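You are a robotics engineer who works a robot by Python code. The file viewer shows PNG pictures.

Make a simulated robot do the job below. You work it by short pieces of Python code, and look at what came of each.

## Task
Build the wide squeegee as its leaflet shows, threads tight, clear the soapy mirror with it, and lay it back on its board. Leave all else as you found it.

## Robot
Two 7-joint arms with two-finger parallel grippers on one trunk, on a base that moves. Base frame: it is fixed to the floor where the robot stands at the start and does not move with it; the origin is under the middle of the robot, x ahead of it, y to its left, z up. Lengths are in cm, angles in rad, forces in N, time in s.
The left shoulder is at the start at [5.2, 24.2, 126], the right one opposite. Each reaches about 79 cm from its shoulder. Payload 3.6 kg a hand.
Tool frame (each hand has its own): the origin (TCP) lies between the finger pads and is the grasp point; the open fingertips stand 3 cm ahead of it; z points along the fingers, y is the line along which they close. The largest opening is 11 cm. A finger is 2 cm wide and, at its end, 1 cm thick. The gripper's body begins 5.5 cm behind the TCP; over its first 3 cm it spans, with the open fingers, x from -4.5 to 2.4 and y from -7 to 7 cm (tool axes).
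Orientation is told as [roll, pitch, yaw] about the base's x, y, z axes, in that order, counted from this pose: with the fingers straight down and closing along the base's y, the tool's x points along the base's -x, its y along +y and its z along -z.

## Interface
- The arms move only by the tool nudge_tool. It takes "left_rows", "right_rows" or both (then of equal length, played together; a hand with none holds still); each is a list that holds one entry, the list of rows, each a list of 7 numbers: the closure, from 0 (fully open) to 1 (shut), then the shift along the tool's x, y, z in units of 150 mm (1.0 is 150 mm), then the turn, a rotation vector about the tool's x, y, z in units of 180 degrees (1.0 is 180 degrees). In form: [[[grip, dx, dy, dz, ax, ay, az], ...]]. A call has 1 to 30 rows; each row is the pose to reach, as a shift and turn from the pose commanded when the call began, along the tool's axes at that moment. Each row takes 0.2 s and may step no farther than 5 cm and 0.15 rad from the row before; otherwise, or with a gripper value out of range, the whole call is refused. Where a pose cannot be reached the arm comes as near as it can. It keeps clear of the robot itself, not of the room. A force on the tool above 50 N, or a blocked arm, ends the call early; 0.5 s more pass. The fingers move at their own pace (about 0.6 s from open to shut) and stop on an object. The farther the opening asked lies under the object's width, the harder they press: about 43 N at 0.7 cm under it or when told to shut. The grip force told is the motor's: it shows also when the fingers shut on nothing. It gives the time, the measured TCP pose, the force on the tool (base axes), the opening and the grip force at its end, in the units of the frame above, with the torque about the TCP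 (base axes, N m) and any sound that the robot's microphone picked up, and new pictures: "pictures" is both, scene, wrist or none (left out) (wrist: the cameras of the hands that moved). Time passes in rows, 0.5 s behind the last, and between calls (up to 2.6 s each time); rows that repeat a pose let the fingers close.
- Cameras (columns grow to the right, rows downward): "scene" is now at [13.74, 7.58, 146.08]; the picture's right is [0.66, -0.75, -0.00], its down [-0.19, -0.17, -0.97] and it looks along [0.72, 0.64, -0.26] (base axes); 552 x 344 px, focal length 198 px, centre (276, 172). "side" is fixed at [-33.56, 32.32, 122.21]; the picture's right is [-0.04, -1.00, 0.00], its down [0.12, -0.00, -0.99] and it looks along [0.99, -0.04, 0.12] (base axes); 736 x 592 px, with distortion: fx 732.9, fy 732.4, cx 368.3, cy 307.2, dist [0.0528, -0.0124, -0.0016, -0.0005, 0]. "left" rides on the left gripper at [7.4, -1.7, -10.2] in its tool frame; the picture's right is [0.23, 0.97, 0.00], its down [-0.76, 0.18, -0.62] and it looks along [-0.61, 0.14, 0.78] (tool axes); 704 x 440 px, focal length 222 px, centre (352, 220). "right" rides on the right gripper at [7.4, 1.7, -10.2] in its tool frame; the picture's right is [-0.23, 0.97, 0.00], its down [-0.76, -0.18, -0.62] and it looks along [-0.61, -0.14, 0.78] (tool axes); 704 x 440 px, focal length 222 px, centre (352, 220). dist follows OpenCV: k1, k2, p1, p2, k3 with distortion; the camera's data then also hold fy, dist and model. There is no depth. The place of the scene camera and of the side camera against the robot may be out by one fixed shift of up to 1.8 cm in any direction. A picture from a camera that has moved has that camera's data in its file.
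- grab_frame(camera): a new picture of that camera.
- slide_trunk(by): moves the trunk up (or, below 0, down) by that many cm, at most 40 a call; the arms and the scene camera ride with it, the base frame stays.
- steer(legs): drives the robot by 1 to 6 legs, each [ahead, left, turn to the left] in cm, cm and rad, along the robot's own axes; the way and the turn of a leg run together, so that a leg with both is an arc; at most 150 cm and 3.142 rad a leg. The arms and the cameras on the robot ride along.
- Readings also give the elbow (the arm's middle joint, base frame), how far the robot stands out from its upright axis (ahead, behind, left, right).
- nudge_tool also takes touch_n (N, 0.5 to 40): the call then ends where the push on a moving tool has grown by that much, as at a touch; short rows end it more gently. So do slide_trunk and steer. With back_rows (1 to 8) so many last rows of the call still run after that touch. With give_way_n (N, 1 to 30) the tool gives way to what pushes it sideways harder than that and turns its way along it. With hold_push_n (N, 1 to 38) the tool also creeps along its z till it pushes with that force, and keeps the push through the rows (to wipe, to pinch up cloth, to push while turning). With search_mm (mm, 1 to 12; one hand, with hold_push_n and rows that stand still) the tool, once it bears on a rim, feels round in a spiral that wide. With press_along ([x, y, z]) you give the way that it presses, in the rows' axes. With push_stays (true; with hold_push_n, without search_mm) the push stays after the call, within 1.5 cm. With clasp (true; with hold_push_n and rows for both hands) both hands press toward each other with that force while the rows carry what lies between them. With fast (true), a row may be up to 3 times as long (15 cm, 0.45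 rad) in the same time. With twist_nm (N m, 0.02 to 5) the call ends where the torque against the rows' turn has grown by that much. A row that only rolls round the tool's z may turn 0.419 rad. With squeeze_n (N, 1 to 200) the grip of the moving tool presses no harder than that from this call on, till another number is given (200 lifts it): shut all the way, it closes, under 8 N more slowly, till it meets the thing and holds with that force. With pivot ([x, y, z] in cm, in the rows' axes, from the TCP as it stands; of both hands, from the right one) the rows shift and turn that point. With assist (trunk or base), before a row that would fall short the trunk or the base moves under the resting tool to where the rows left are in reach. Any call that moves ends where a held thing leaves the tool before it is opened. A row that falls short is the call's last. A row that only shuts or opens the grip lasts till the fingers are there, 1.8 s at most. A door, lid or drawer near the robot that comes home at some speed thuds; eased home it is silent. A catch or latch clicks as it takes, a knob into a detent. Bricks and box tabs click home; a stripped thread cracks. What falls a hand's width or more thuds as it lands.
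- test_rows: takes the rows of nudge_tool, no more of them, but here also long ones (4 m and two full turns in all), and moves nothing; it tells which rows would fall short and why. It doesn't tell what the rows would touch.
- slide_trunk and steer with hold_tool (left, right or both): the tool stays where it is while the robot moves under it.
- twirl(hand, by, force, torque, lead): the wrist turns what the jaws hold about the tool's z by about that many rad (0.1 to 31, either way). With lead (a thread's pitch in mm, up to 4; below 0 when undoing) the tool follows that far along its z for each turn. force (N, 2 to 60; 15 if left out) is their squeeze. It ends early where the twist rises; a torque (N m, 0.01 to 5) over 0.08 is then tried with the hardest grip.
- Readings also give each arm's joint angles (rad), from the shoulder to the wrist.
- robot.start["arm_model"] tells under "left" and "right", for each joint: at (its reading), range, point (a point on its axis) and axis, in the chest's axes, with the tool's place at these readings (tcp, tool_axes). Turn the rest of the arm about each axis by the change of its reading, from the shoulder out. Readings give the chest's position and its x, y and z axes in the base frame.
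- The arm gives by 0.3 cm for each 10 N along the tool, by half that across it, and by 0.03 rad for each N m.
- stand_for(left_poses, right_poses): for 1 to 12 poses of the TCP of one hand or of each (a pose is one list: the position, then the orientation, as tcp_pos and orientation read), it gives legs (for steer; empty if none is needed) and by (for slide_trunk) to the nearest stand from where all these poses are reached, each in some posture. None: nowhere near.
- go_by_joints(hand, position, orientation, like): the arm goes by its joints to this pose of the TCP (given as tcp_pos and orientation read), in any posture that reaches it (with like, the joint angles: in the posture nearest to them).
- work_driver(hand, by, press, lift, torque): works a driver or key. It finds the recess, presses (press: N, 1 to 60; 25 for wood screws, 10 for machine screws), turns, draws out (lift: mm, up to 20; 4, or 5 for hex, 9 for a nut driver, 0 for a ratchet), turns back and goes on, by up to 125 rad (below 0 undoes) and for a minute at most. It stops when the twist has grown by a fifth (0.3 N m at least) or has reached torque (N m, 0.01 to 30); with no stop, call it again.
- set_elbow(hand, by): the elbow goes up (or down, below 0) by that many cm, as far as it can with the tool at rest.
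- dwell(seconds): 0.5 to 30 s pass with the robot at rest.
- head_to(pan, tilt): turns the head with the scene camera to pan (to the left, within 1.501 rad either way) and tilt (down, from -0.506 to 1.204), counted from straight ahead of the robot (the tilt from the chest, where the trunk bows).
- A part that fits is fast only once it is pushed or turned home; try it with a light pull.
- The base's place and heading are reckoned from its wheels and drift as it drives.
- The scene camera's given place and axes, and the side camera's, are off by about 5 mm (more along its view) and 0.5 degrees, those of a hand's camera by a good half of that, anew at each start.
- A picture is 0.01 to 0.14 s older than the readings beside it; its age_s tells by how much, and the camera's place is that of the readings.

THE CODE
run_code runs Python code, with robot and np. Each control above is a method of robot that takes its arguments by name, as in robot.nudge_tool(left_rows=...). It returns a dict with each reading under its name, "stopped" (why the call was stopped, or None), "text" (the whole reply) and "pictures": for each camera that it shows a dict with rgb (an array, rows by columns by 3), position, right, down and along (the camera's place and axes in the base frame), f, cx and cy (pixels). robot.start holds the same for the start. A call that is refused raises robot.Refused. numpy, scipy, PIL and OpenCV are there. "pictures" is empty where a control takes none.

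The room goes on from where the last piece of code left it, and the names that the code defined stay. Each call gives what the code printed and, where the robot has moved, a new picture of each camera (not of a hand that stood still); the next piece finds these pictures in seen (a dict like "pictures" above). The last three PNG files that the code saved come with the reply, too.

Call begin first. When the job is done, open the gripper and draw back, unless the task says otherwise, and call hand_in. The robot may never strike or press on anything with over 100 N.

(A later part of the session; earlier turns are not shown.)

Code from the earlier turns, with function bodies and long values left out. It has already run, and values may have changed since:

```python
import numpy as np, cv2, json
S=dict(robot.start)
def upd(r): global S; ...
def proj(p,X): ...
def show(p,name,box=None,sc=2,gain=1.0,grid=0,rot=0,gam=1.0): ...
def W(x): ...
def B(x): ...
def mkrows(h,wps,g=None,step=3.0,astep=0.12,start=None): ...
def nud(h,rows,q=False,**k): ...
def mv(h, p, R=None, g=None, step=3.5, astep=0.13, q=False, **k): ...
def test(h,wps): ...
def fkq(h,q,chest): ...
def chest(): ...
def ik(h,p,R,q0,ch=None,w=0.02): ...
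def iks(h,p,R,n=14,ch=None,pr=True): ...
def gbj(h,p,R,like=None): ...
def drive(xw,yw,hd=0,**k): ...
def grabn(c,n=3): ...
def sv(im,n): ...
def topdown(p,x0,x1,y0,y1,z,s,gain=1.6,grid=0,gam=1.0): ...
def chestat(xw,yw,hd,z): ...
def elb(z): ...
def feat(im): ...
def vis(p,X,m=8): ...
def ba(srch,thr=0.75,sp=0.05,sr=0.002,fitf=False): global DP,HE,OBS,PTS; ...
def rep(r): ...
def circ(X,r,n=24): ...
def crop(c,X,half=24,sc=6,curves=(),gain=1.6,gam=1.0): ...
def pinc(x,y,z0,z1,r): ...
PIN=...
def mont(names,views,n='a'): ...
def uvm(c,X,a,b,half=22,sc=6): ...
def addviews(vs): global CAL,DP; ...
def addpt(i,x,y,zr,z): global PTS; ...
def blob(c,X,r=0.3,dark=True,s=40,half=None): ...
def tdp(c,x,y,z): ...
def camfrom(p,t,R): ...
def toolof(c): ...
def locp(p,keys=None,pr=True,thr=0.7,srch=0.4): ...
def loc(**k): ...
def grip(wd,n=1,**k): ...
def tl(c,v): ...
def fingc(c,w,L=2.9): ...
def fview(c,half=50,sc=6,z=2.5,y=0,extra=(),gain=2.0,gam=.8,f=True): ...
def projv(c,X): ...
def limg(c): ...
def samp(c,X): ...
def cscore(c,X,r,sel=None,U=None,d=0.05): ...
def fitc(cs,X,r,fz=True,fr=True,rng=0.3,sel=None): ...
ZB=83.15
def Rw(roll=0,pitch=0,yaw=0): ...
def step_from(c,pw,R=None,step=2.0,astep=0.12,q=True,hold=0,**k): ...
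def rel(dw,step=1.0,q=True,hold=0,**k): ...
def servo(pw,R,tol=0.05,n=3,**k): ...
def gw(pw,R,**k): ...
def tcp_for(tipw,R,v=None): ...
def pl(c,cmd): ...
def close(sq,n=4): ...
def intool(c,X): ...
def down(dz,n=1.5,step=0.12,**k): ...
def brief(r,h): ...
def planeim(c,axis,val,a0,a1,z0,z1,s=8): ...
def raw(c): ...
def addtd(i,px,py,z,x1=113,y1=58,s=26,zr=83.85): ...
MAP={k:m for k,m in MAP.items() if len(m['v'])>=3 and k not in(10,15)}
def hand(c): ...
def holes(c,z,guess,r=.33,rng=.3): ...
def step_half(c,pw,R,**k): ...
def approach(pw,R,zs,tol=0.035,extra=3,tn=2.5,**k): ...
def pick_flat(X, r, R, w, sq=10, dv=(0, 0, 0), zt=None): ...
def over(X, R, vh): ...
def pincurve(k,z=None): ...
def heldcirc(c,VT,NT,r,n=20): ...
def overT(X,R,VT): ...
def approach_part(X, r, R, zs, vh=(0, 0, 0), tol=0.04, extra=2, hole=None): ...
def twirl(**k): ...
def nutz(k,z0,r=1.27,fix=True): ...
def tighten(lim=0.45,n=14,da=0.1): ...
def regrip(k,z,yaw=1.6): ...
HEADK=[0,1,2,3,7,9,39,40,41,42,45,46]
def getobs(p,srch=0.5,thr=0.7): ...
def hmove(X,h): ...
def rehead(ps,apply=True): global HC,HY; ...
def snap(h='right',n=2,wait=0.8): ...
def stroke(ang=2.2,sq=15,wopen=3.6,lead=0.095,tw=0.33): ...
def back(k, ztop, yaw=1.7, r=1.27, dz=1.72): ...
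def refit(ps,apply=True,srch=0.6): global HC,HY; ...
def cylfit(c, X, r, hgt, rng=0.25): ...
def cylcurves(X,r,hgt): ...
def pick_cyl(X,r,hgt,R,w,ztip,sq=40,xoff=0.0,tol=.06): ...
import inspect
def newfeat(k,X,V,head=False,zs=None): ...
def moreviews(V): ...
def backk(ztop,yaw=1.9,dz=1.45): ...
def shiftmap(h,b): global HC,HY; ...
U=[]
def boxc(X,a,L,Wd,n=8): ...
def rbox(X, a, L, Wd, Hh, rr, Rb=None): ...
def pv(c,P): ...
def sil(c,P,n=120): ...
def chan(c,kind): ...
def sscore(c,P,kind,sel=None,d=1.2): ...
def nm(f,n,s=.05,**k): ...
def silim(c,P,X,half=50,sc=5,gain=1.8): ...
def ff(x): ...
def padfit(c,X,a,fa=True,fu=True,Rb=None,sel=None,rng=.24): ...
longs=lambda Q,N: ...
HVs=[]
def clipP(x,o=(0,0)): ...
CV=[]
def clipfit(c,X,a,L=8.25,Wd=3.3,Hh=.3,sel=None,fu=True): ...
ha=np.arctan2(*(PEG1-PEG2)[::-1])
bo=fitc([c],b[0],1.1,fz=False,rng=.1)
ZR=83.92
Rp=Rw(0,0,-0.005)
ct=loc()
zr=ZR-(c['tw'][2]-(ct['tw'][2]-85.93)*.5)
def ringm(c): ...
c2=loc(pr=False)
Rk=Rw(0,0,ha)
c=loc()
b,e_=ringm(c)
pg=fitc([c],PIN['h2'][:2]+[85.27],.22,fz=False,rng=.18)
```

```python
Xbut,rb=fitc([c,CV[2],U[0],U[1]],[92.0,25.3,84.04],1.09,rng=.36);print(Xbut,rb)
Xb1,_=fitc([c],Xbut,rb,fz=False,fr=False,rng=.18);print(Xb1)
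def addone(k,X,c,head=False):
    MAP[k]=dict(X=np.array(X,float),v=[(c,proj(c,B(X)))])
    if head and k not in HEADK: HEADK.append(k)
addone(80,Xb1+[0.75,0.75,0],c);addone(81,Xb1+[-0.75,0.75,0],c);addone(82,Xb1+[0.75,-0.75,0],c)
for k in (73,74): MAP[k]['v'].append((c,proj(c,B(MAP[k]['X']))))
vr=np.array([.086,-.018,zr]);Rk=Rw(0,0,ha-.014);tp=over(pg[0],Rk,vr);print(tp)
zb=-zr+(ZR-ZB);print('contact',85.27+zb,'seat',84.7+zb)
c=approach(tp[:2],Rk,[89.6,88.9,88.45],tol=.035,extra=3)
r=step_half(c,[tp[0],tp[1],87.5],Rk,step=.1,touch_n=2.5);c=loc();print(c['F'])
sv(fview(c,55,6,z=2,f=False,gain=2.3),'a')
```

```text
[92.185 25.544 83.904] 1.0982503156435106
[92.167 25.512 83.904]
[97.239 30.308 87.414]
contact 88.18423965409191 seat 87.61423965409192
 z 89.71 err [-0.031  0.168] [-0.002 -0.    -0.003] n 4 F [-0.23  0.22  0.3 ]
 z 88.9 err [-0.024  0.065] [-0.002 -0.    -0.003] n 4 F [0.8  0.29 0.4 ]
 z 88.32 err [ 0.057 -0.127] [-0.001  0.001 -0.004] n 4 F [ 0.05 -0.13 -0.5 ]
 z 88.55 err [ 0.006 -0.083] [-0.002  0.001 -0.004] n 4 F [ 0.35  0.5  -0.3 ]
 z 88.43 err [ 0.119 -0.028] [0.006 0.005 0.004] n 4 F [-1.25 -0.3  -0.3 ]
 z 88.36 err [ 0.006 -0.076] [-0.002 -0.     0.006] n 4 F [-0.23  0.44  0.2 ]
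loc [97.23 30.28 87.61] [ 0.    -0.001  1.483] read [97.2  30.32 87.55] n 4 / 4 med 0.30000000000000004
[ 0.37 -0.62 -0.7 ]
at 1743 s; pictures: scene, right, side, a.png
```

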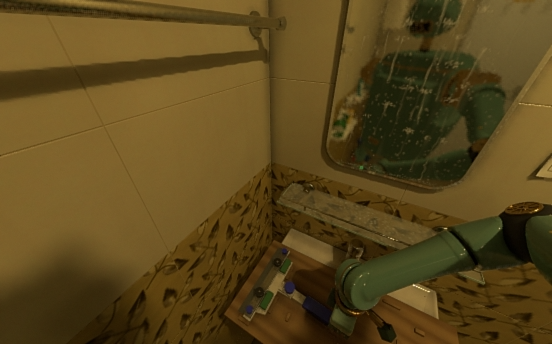

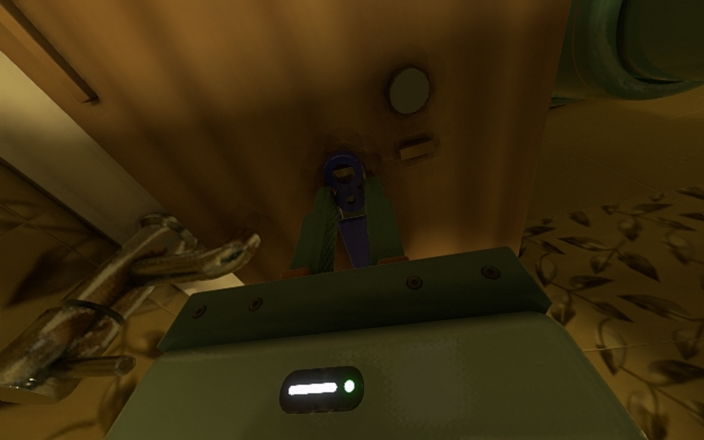

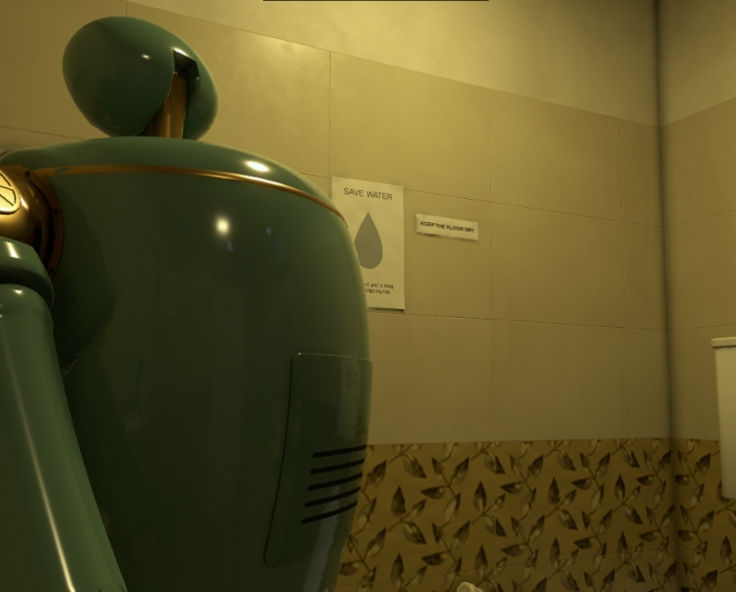

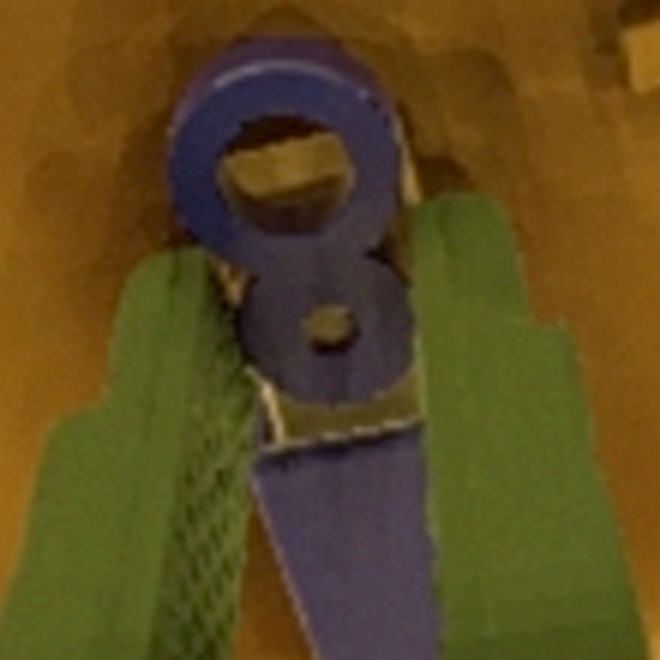

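```python
r=nud('right',[[1,0,0,0,0,0,0]]*10,hold_push_n=7)
c=loc();print(c['F'])
sv(fview(c,55,6,z=2,f=False,gain=2.3),'a')
```

```text
right W [97.22 30.27 87.5 ] ori [ 0.    -0.003  1.484] F [0.24 1.21 5.6 ] M [ 0.   -0.02 -0.01] w 2.12 elb [107.   9. 124.] ['heard: snap']
loc [97.24 30.28 87.58] [-0.002 -0.004  1.483] read [97.22 30.26 87.5 ] n 4 / 4 med 0.2
[-0.53  1.69  6.6 ]
at 1746 s; pictures: scene, side, a.png
```

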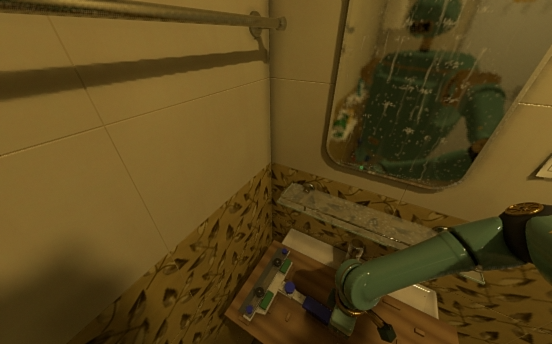

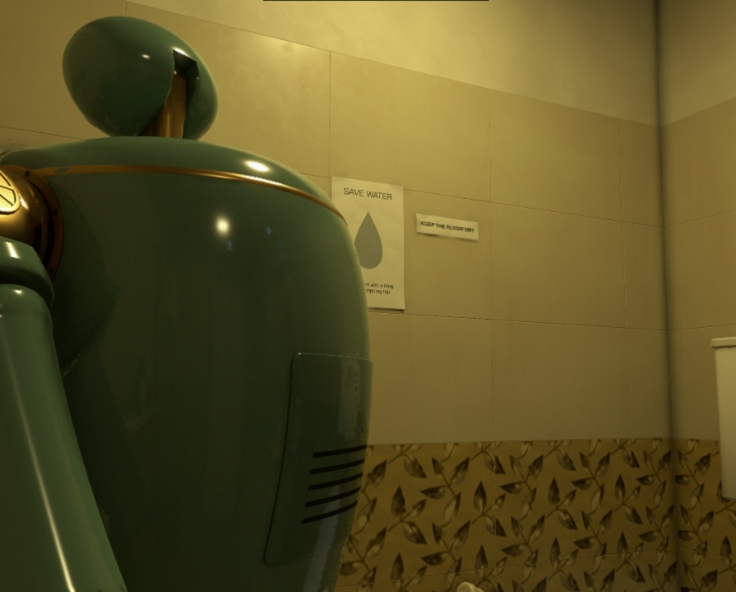

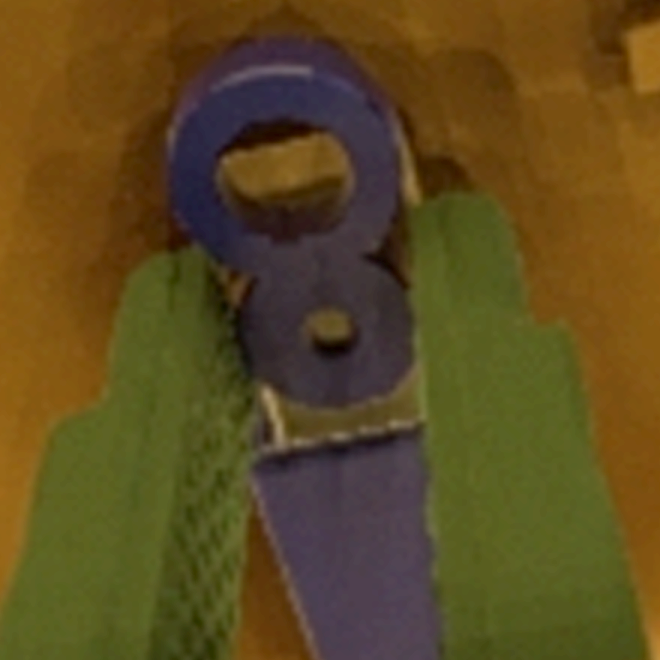

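```python
grip(3.3,4);rel([0,0,3.5],step=1.0)
for k in (70,72): MAP.pop(k,None)
c=loc();BV=[c]
gw([94,27,91],Rw(0,0,.7));BV.append(loc());elb(124)
Rp=Rw(0,0,0.05);gw([93.5,25.5,89.5],Rp);BV.append(loc())
print(fitc(BV,[92.17,25.53,83.95],1.09,rng=.12))
for k in (80,81,82): MAP.pop(k,None)
HB=.85
c,c2,V0,V1,N=pick_cyl([92.17,25.53,ZB+HB],1.09,HB,Rp,3.3,83.3,sq=15)
print(c2['w'],N)
ims=[]
for x in (c,c2):
    ims.append(crop(x,tl(x,V1),30,8,[(heldcirc(x,V1,N,1.09),(0,255,0)),(heldcirc(x,V1-N*HB,N,1.09),(255,0,0))],gain=3))
sv(np.hstack(ims),'a')
```

```text
loc [97.28 30.25 90.77] [-0.001 -0.001  1.483] read [97.26 30.25 90.75] n 4 / 4 med 0.3
loc [93.95 27.1  90.94] [0.002 0.004 0.694] read [93.94 27.04 90.98] n 3 / 4 med 0.30000000000000004
loc [93.51 25.48 89.47] [ 0.    -0.001  0.055] read [93.47 25.57 89.4 ] n 5 / 6 med 0.5
(array([92.193, 25.493, 83.947]), np.float64(1.1010493080074149))
part [92.24 25.51 84.  ]
  [92.21 25.48 84.  ] [ 0.08 -0.03 -2.  ] 3
  [92.23 25.49 84.  ] [ 0.01  0.03 -1.02] 3
  [92.17 25.5  84.  ] [-0.12  0.   -0.21] 1
  [92.2 25.5 84. ] [ 0.09 -0.06 -0.07] 1
  [92.22 25.46 84.  ] [0.04 0.08 0.03] 1
closed w 2.07 ff 11.9 F [0.57 0.51 0.3 ] None
in tool before [-0.035  0.086  2.053] after [-0.033 -0.015  2.027]
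2.07 [-0.002 -0.005 -1.   ]
at 1769 s; pictures: scene, right, side, a.png
```

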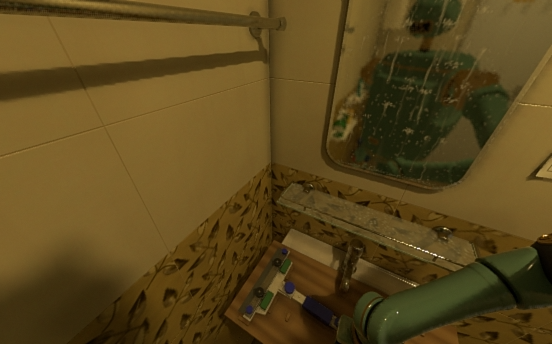

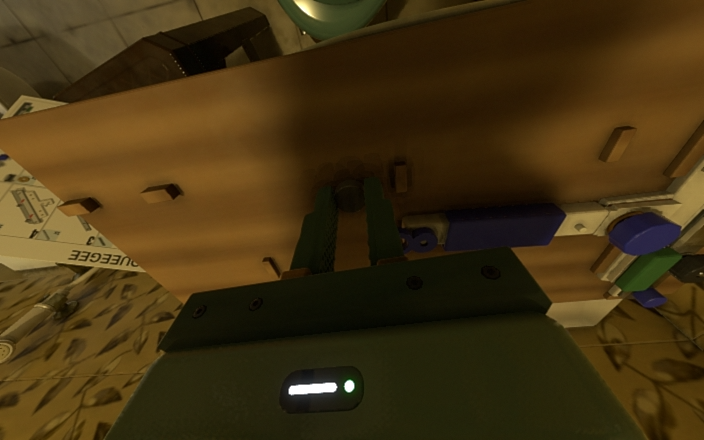

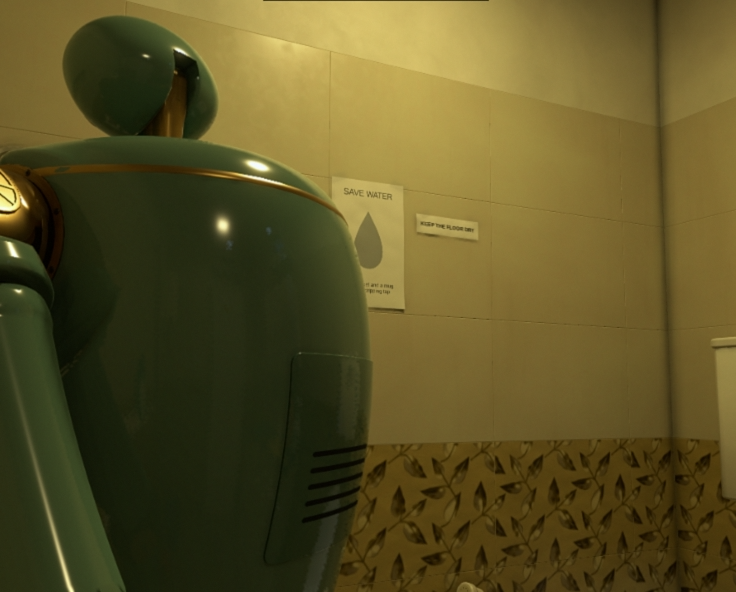

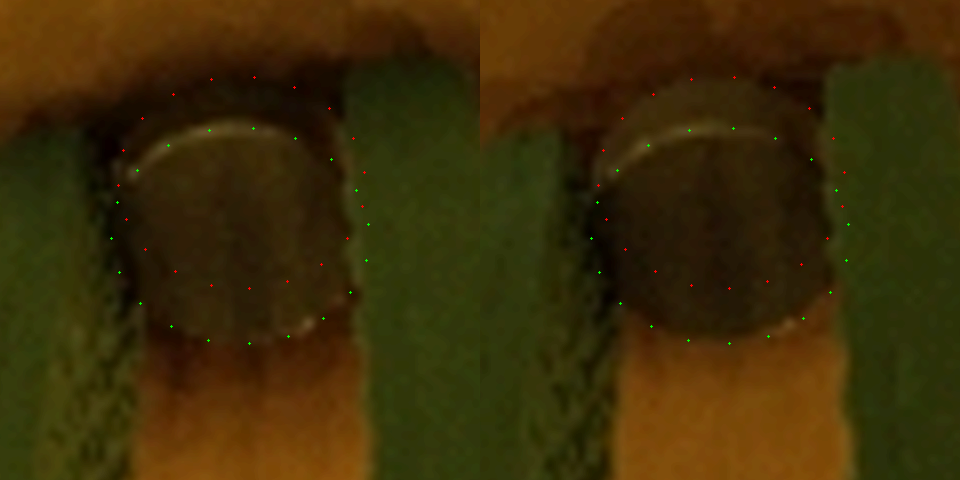

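```python
VB=V1-N*HB;print(VB)
rel([0,0,4],step=1.5);gw([95,35,93],Rw(0,0,0.8));elb(125)
Rk=Rw(0,0,ha);gw([98.4,45,91.3],Rk);c=loc()
pg=fitc([c],PIN['h1'][:2]+[85.25],.22,fz=False,fr=False,rng=.18);print(pg,PIN['h1'])
sv(crop(c,pg[0],45,7,[pincurve('h1')],gain=1.6),'a');sv(c['rgb'],'b')
```

```text
[-0.031 -0.01   2.877]
loc [98.57 44.92 91.2 ] [ 0.001 -0.004  1.49 ] read [98.54 44.84 91.24] n 3 / 4 med 0.35
(array([98.16 , 42.279, 85.25 ]), np.float64(0.22)) [98.19, 42.31, 84.7, 85.25, 0.21]
at 1774 s; pictures: scene, right, side, a.png, b.png
```

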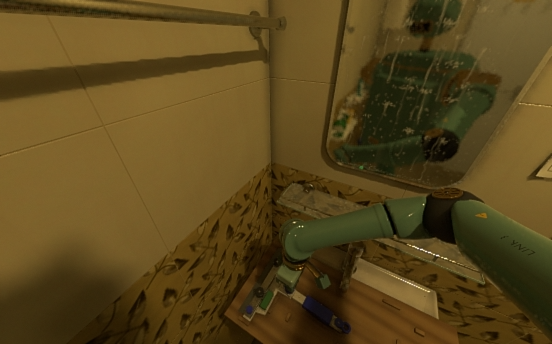

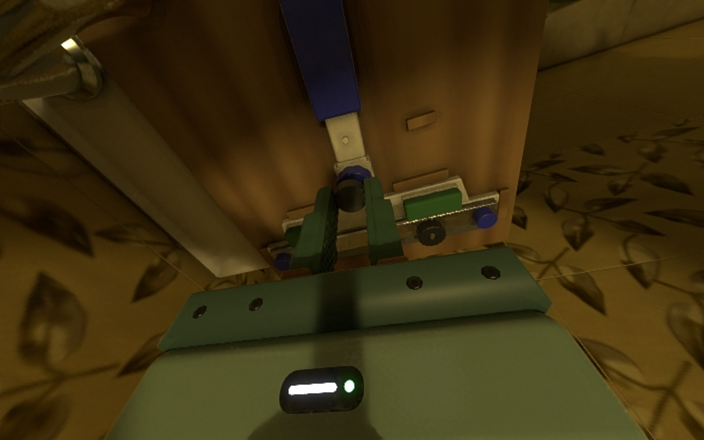

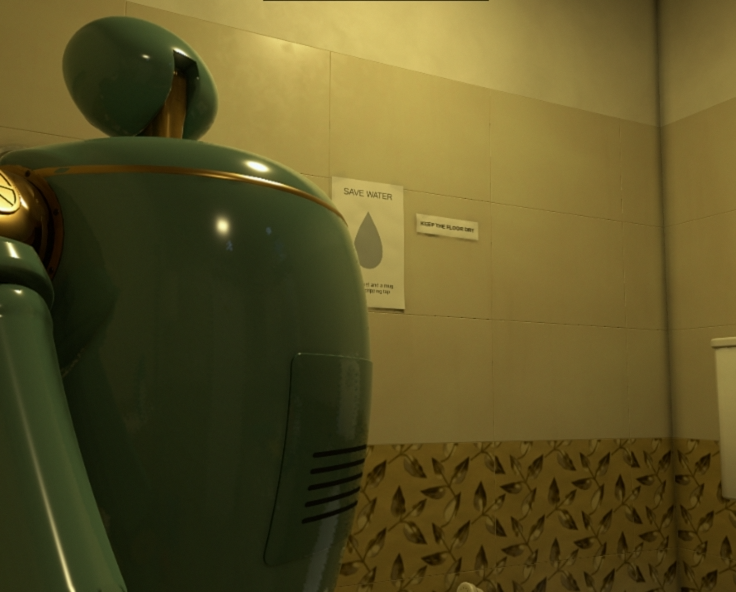

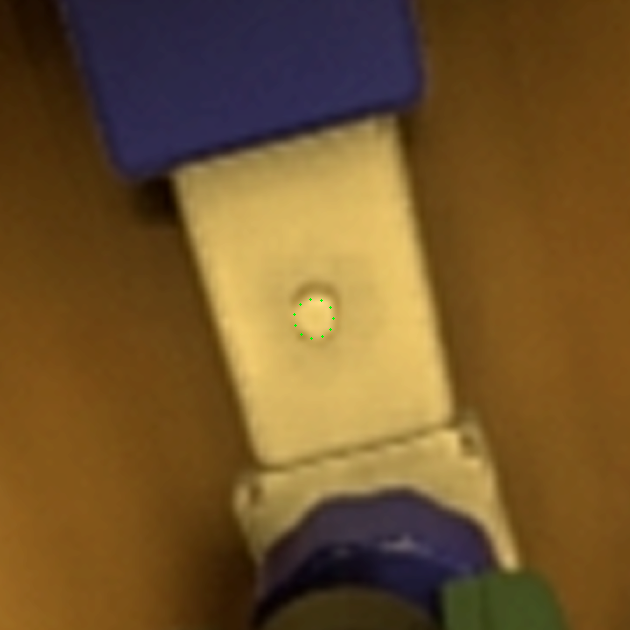

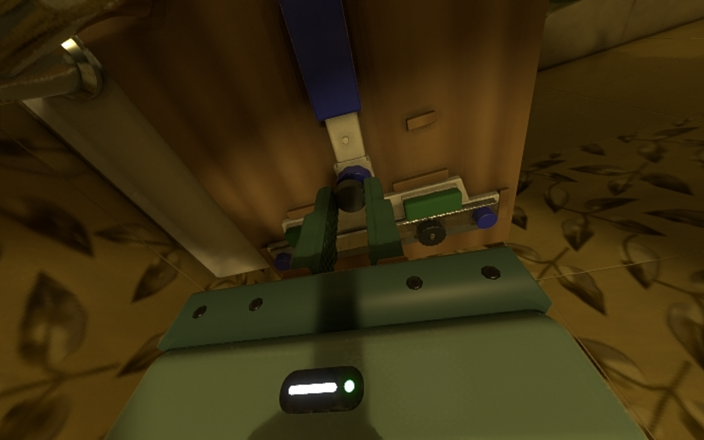

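```python
addone(83,[99.6,40.45,84.95],c,True);addone(84,[96.5,40.65,84.95],c,True)
for k in (50,51): MAP[k]['v'].append((c,proj(c,B(MAP[k]['X']))))
tp=overT([98.165,42.285,84.7],Rk,VB);print(tp)
gw([tp[0],tp[1],90.8],Rk)
c=approach(tp[:2],Rk,[89.6,88.85,88.4],tol=.035,extra=3)
r=step_half(c,tp-[0,0,.1],Rk,step=.1,touch_n=2.5);c=loc();print(c['F'])
r=nud('right',[[1,0,0,0,0,0,0]]*8,hold_push_n=3.5)
c=loc();print(c['F'],c['tw']-tp)
sv(fview(c,55,6,z=2,f=False,gain=2.0),'a')
```

```text
[98.152 42.255 87.577]
 z 89.49 err [ 0.08  -0.063] [-0.003 -0.004  0.003] n 4 F [0.22 0.23 0.  ]
 z 88.93 err [ 0.049 -0.064] [-0.002 -0.004  0.003] n 4 F [0.53 0.42 0.2 ]
 z 88.53 err [ 0.01  -0.078] [-0.002 -0.004  0.003] n 4 F [-0.55  0.7   0.  ]
 z 88.42 err [0.061 0.035] [ 0.006 -0.    -0.005] n 4 F [ 0.32 -0.48 -0.4 ]
 z 88.43 err [-0.027 -0.009] [ 0.006  0.001 -0.005] n 4 F [0.89 0.02 0.9 ]
right W [98.13 42.3  88.02] ori [ 0.004 -0.002  1.49 ] F [-0.3   1.25  0.9 ] M [-0.01  0.02  0.03] w 2.07 elb [106.  19. 122.] ["stopped in row 6 (right hand): the force on the tool changed by as much as was asked; the commanded pose now lies on the row's line, as far along as the tool got"]
loc [98.17 42.24 88.05] [ 0.003 -0.002  1.49 ] read [98.13 42.3  88.03] n 3 / 3 med 0.2
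[-0.24  0.67  0.9 ]
right W [98.09 42.22 87.5 ] ori [-0.    -0.003  1.491] F [1.52 2.05 6.9 ] M [ 0.07 -0.07  0.01] w 2.07 elb [105.  19. 122.] ['heard: snap']
loc [98.17 42.33 87.54] [ 0.001 -0.003  1.49 ] read [98.09 42.22 87.5 ] n 3 / 3 med 0.6
[0.26 2.42 6.4 ] [ 0.015  0.074 -0.038]
at 1788 s; pictures: scene, right, side, a.png
```

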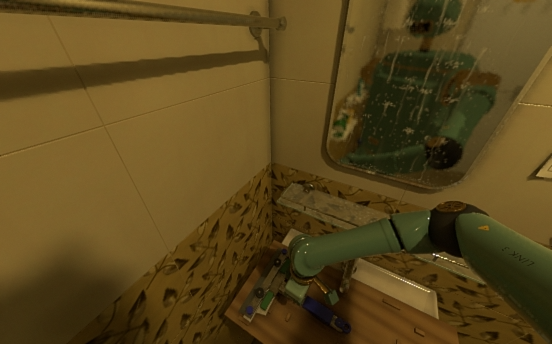

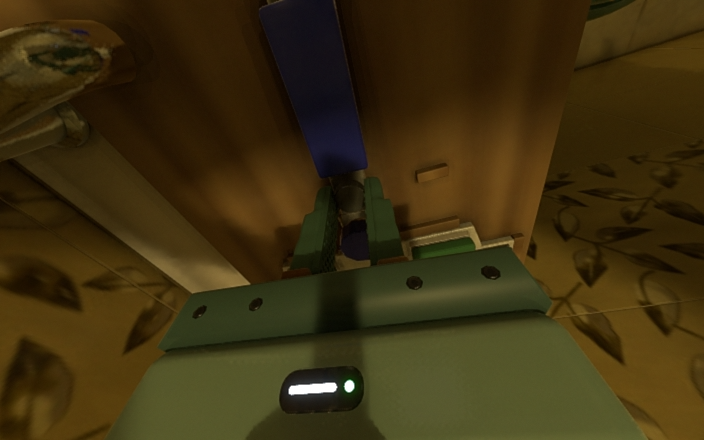

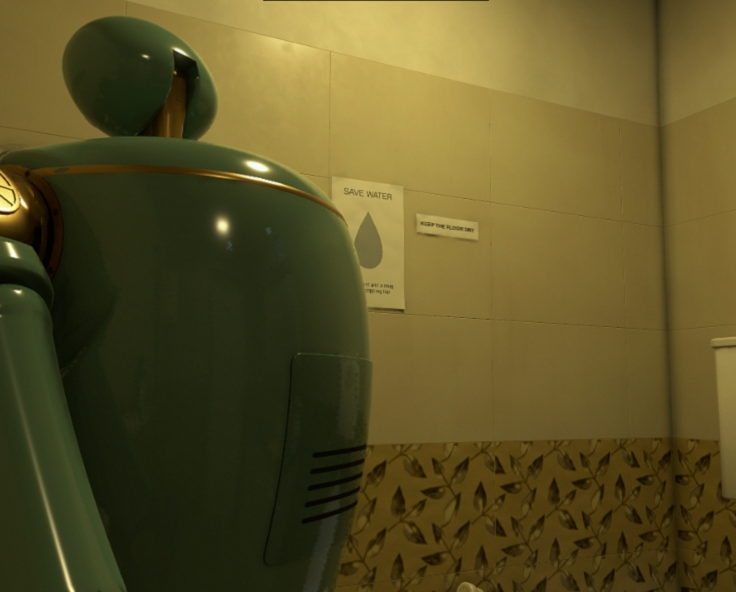

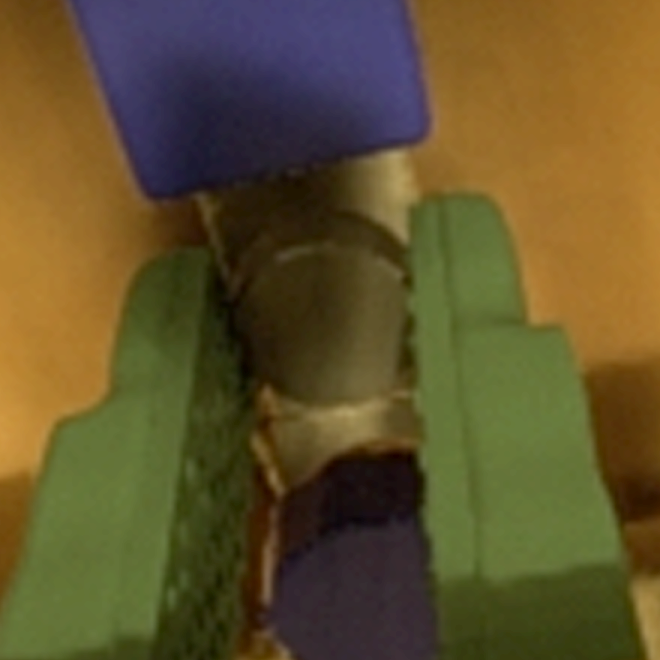

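```python
r=nud('right',[[1,0,0,0,0,0,0]]*3,hold_push_n=7)
grip(3.3,4);rel([0,0,4],step=1.0);grip(11,4)
gw([95,38,99],Rw(0,0,0.8));elb(126);gw([97,41,99],Rw(0,0,0));c=loc();DONE=c
sv(topdown(c,84,113,24,60,84.6,26,grid=2,gain=1.9),'a')
print(S['text'] if 'text' in S else '')
print({k:v for k,v in S.items() if k in('head pan','head_pan','trunk travel','robot x','stands out')})
print([k for k in S.keys()])
```

```text
right W [98.08 42.23 87.5 ] ori [-0.    -0.003  1.491] F [0.36 1.93 8.3 ] M [-0.04 -0.03  0.04] w 2.07 elb [105.  19. 122.] []
loc [96.88 40.92 99.37] [-0.003 -0.006 -0.003] read [96.85 40.86 99.27] n 8 / 12 med 0.45
t: 1797.8
left_tcp_pos: [9.87, 51.8, 59.21]
left_orientation: [0.038, 0.071, 2.63]
left_force: [0.0, -0.1, -0.6]
left_mean force: [0.32, 0.11, -0.22]
left_moment: [0.02, -0.01, 0.02]
left_gripper_width: 11.0
left_finger_force: 0.0
left_joint angles: [-0.579, 0.056, 0.166, 0.81, 0.787, -0.37, 0.784]
left_elbow: [12.06, 49.03, 106.62]
right_tcp_pos: [70.22, 78.22, 99.27]
right_orientation: [-0.003, -0.006, 0.438]
right_force: [0.4, 0.7, 0.6]
right_mean force: [0.12, 0.06, 0.01]
right_moment: [0.04, -0.05, 0.01]
right_gripper_width: 11.0
right_finger_force: 0.0
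right_joint angles: [1.497, 0.644, -1.936, 1.963, 1.709, -1.44, 2.522]
right_elbow: [90.16, 60.85, 129.36]
trunk travel left (down, up): [-44.9, 31.4]
robot x, y, heading: [41.45, 49.79, 1.16]
stands out: [43.1, 30.9, 36.7, 47.7]
chest position: [41.91, 51.32, 133.53]
chest axes: [[0.4007, 0.915, -0.0473], [-0.916, 0.4011, 0.0], [0.019, 0.0434, 0.9989]]
head pan, tilt: [-0.201, 0.602]
{'stands out': [43.1, 30.9, 36.7, 47.7]}
['stopped', 'text', 't', 'left_tcp_pos', 'left_orientation', 'left_force', 'left_moment', 'left_gripper_width', 'left_finger_force', 'left_joint angles', 'left_elbow', 'right_tcp_pos', 'right_orientation', 'right_force', 'right_moment', 'right_gripper_width', 'right_finger_force', 'right_joint angles', 'right_elbow', 'trunk travel left (down, up)', 'robot x, y, heading', 'stands out', 'chest position', 'chest axes', 'head pan, tilt', 'pictures', 'arm_model', "left joints allow a turn about the tool's z of", 'left hand out of reach, approached as far as the arm can', "right joints allow a turn about the tool's z of", 'right hand out of reach, approached as far as the arm can', 'left_mean force', 'right_mean force', 'stopped in row 12 (right hand)', 'stopped in row 6 (right hand)', 'stopped in row 11 (right hand)', 'stopped in row 8 (right hand)', 'stopped in row 7 (right hand)', 'stopped in row 9 (right hand)', 'fingers rolled', 'strokes', 'heard', 'stopped in row 2 (right hand)', 'stopped in row 4 (right hand)', 'stopped in row 3 (right hand)', 'stopped in row 5 (right hand)', 'stopped in row 10 (right hand)']
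at 1798 s; pictures: scene, right, side, a.png
```

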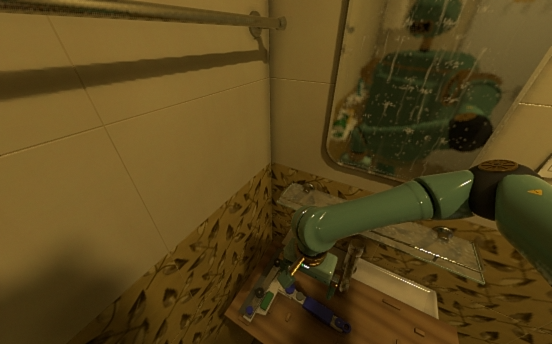

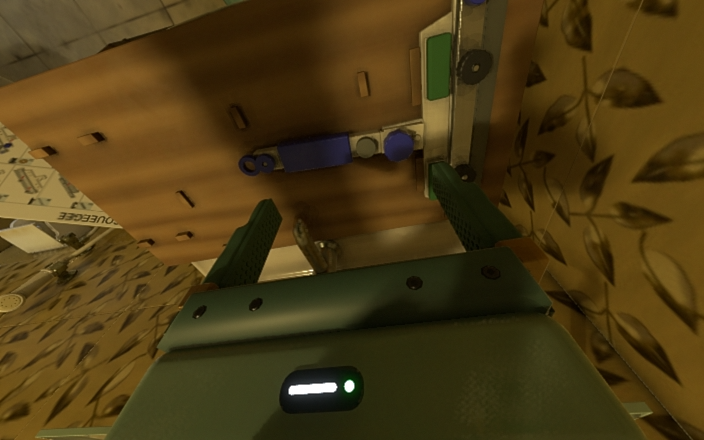

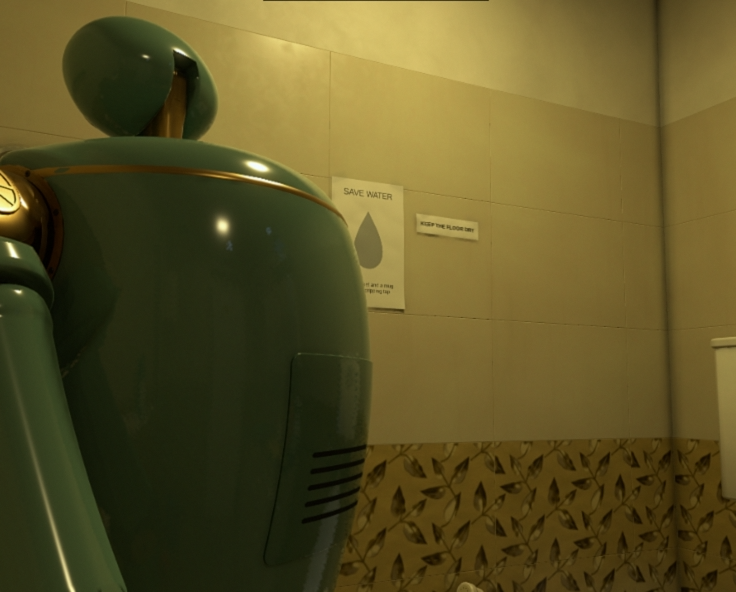

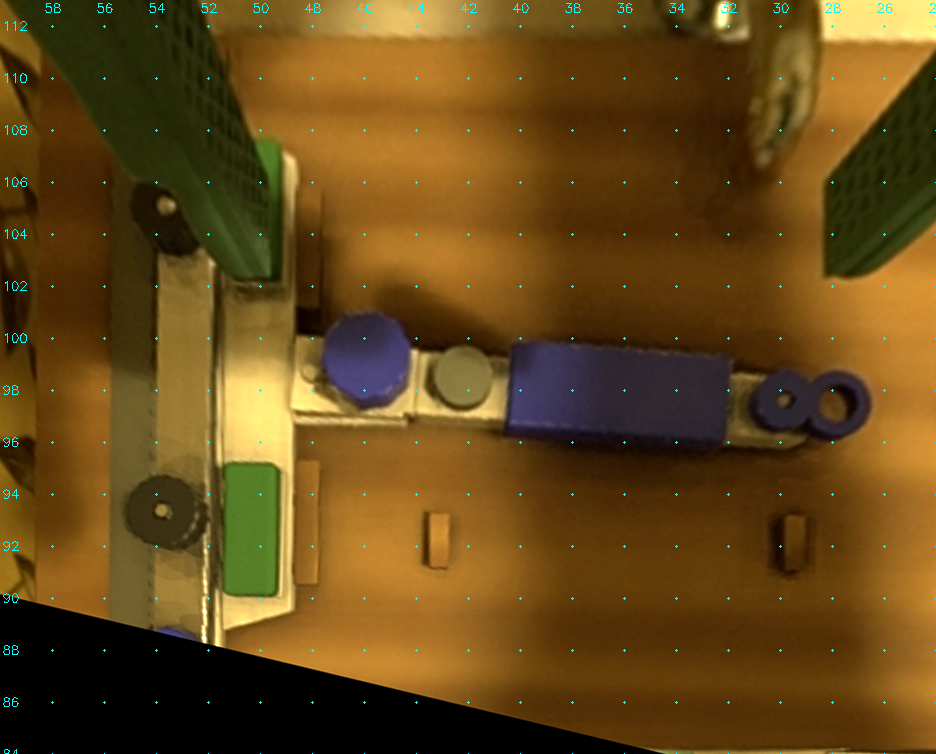

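```python
gw([94,24,97],Rw(0,0,0.3))
r=upd(robot.head_to(pan=-0.8,tilt=0.15));M0=grabn('scene',4)
print(W(M0['position']))
show(M0,'a',sc=2.5,gain=1.5)
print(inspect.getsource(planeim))
sv(planeim(M0,0,120,0,66,105,180,s=12),'b')
```

```text
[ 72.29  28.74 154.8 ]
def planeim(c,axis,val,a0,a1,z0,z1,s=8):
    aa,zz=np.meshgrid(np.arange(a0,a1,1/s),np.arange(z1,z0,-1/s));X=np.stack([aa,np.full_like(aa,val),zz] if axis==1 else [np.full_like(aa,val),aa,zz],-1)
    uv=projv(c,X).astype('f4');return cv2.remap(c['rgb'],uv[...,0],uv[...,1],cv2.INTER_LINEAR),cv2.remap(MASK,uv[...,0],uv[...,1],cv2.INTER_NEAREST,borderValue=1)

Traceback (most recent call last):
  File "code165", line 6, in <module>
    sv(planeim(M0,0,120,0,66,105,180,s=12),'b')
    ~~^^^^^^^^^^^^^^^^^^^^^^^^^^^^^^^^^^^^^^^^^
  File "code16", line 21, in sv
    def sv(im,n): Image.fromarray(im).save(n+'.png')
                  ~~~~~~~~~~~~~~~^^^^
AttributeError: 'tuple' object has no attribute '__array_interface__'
at 1801 s; pictures: scene, right, side, a.png
```

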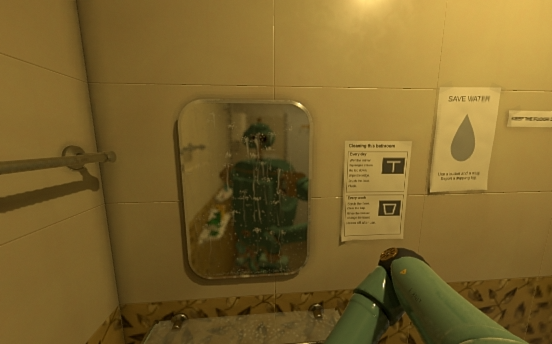

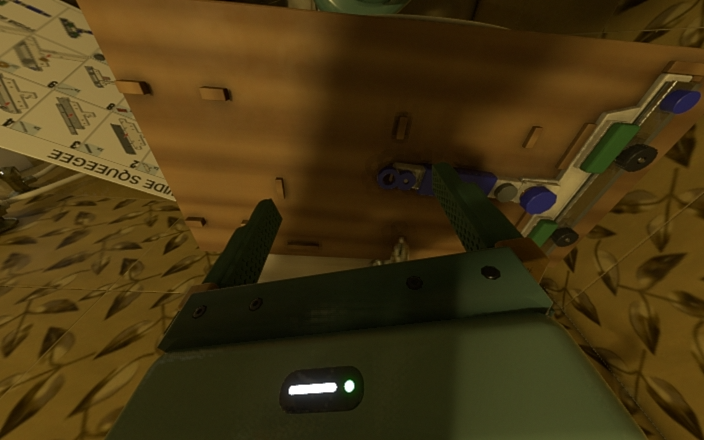

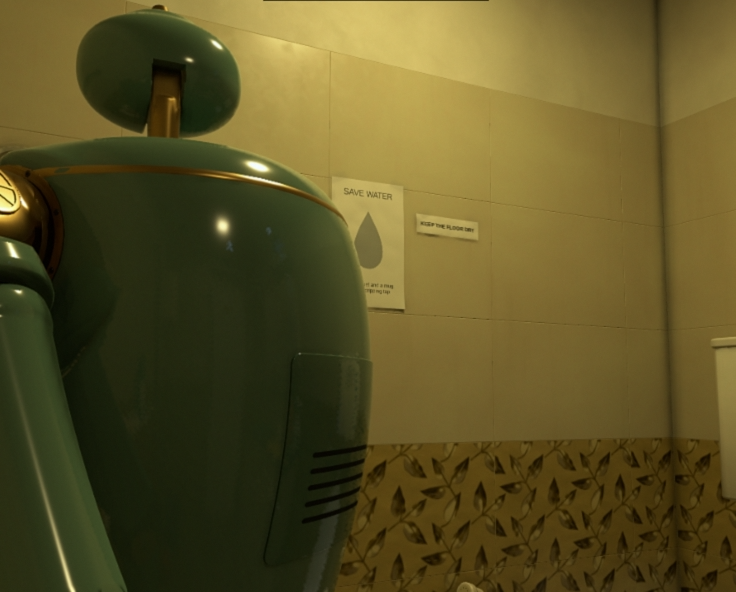

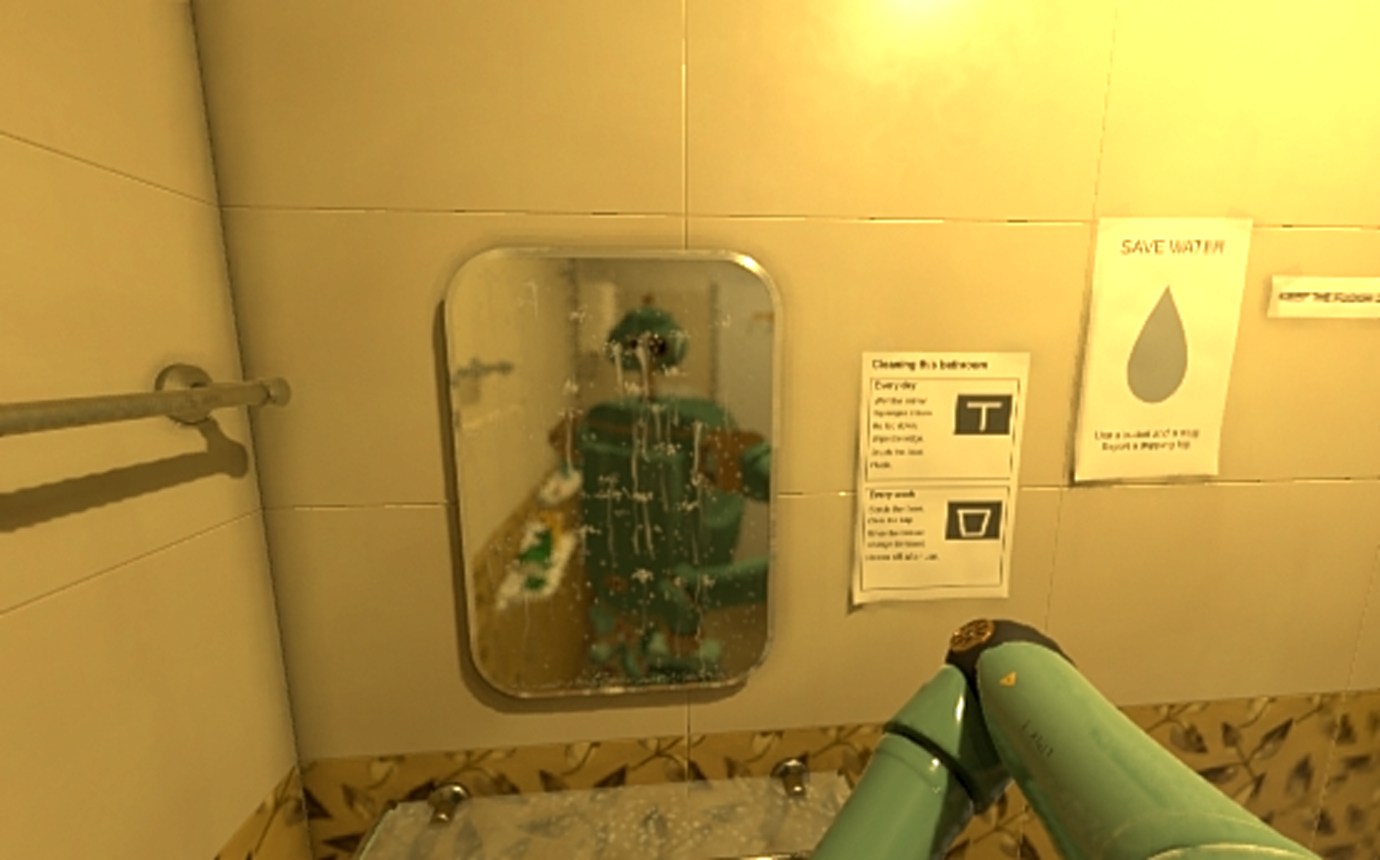

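```python
am=robot.start['arm_model']['right'];print(type(am),am.keys() if isinstance(am,dict) else len(am))
print([j['range'] for j in am['joints']] if 'joints' in am else am)
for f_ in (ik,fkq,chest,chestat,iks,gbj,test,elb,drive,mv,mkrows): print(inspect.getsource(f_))
P,R=fkq('right',np.array(S['right_joint angles']),chest());print(W(P[0]),[W(p).round(1).tolist() for p in P])
im=planeim(M0,0,120,5,60,108,175,s=14)[0][:,::-1].copy()
for y in range(10,60,5): cv2.putText(im,str(y),(int((60-y)*14)-8,12),0,.45,(0,255,255),1)
for z in range(110,175,5):
    cv2.putText(im,str(z),(2,int((175-z)*14)+4),0,.45,(0,255,255),1)
    for y in range(10,60,5): cv2.circle(im,(int((60-y)*14),int((175-z)*14)),1,(0,255,255),-1)
sv(im,'b')
```

```text
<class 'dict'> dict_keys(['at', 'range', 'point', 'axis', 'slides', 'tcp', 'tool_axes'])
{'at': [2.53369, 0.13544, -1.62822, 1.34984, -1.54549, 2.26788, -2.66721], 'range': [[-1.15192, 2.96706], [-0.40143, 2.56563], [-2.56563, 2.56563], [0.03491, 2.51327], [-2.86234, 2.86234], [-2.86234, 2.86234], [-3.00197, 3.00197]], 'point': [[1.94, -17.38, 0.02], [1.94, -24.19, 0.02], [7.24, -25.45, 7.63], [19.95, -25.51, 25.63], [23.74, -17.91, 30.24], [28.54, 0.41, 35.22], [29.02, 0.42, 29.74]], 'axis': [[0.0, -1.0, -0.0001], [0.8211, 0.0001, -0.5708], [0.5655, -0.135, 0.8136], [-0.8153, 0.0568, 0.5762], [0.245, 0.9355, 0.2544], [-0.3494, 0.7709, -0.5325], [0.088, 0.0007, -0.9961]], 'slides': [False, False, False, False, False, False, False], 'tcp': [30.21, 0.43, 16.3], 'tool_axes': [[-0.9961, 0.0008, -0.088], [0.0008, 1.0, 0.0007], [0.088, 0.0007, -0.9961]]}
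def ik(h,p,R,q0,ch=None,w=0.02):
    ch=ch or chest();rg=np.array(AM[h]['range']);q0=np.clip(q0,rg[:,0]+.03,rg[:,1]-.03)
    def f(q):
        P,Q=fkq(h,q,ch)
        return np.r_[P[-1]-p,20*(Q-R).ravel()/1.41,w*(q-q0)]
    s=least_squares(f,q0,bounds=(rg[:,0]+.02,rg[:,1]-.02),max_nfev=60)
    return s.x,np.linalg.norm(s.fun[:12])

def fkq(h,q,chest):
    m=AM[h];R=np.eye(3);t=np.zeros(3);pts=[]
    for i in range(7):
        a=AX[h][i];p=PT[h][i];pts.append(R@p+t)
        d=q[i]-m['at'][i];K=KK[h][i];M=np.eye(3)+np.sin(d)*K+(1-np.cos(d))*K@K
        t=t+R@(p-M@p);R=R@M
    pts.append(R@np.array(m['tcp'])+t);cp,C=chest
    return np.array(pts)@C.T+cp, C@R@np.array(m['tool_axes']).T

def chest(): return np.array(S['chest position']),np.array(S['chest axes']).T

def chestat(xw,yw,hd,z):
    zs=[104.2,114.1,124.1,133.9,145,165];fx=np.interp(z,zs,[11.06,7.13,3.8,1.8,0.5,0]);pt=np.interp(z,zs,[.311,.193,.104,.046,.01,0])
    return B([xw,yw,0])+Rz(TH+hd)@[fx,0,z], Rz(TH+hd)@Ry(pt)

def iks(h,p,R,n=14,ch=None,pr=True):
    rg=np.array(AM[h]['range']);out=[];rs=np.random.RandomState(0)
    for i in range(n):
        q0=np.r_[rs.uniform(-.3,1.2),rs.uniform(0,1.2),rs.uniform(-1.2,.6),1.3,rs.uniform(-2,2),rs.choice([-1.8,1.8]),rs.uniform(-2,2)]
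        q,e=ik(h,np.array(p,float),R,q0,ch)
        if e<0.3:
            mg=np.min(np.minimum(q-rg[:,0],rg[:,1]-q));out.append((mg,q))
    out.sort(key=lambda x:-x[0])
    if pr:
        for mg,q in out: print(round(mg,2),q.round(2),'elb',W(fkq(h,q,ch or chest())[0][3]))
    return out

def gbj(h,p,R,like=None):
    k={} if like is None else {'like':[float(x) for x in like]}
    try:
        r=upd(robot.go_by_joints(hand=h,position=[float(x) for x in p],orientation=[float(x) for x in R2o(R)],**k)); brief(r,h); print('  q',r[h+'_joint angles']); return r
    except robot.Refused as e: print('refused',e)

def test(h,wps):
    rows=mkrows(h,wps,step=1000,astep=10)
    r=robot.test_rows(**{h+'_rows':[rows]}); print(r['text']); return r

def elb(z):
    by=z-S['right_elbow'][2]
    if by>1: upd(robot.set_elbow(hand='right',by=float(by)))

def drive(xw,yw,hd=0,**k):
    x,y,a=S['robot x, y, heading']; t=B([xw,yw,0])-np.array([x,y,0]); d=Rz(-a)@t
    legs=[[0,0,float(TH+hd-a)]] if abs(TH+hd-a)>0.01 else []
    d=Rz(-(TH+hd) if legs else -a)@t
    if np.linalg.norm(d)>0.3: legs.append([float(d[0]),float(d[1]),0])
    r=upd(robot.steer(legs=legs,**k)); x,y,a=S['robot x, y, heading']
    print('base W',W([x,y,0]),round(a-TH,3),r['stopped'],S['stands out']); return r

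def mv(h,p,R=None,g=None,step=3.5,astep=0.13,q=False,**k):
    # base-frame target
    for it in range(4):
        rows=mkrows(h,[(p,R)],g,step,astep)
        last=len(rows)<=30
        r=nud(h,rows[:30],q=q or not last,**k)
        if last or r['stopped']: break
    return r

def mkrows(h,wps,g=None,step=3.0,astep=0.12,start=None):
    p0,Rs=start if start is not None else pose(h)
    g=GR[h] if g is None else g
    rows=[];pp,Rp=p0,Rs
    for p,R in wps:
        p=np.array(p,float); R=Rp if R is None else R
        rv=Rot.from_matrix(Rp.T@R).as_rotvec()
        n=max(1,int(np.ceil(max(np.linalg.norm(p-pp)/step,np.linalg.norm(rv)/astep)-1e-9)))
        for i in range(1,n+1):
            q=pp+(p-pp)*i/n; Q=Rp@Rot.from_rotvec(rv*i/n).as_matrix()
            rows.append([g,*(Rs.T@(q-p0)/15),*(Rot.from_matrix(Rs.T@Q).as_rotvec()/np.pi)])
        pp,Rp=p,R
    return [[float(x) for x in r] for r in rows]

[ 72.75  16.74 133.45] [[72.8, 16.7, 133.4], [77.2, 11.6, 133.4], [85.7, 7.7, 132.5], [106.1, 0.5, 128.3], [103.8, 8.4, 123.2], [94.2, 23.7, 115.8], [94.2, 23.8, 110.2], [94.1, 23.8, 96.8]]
at 1801 s; pictures: b.png
```

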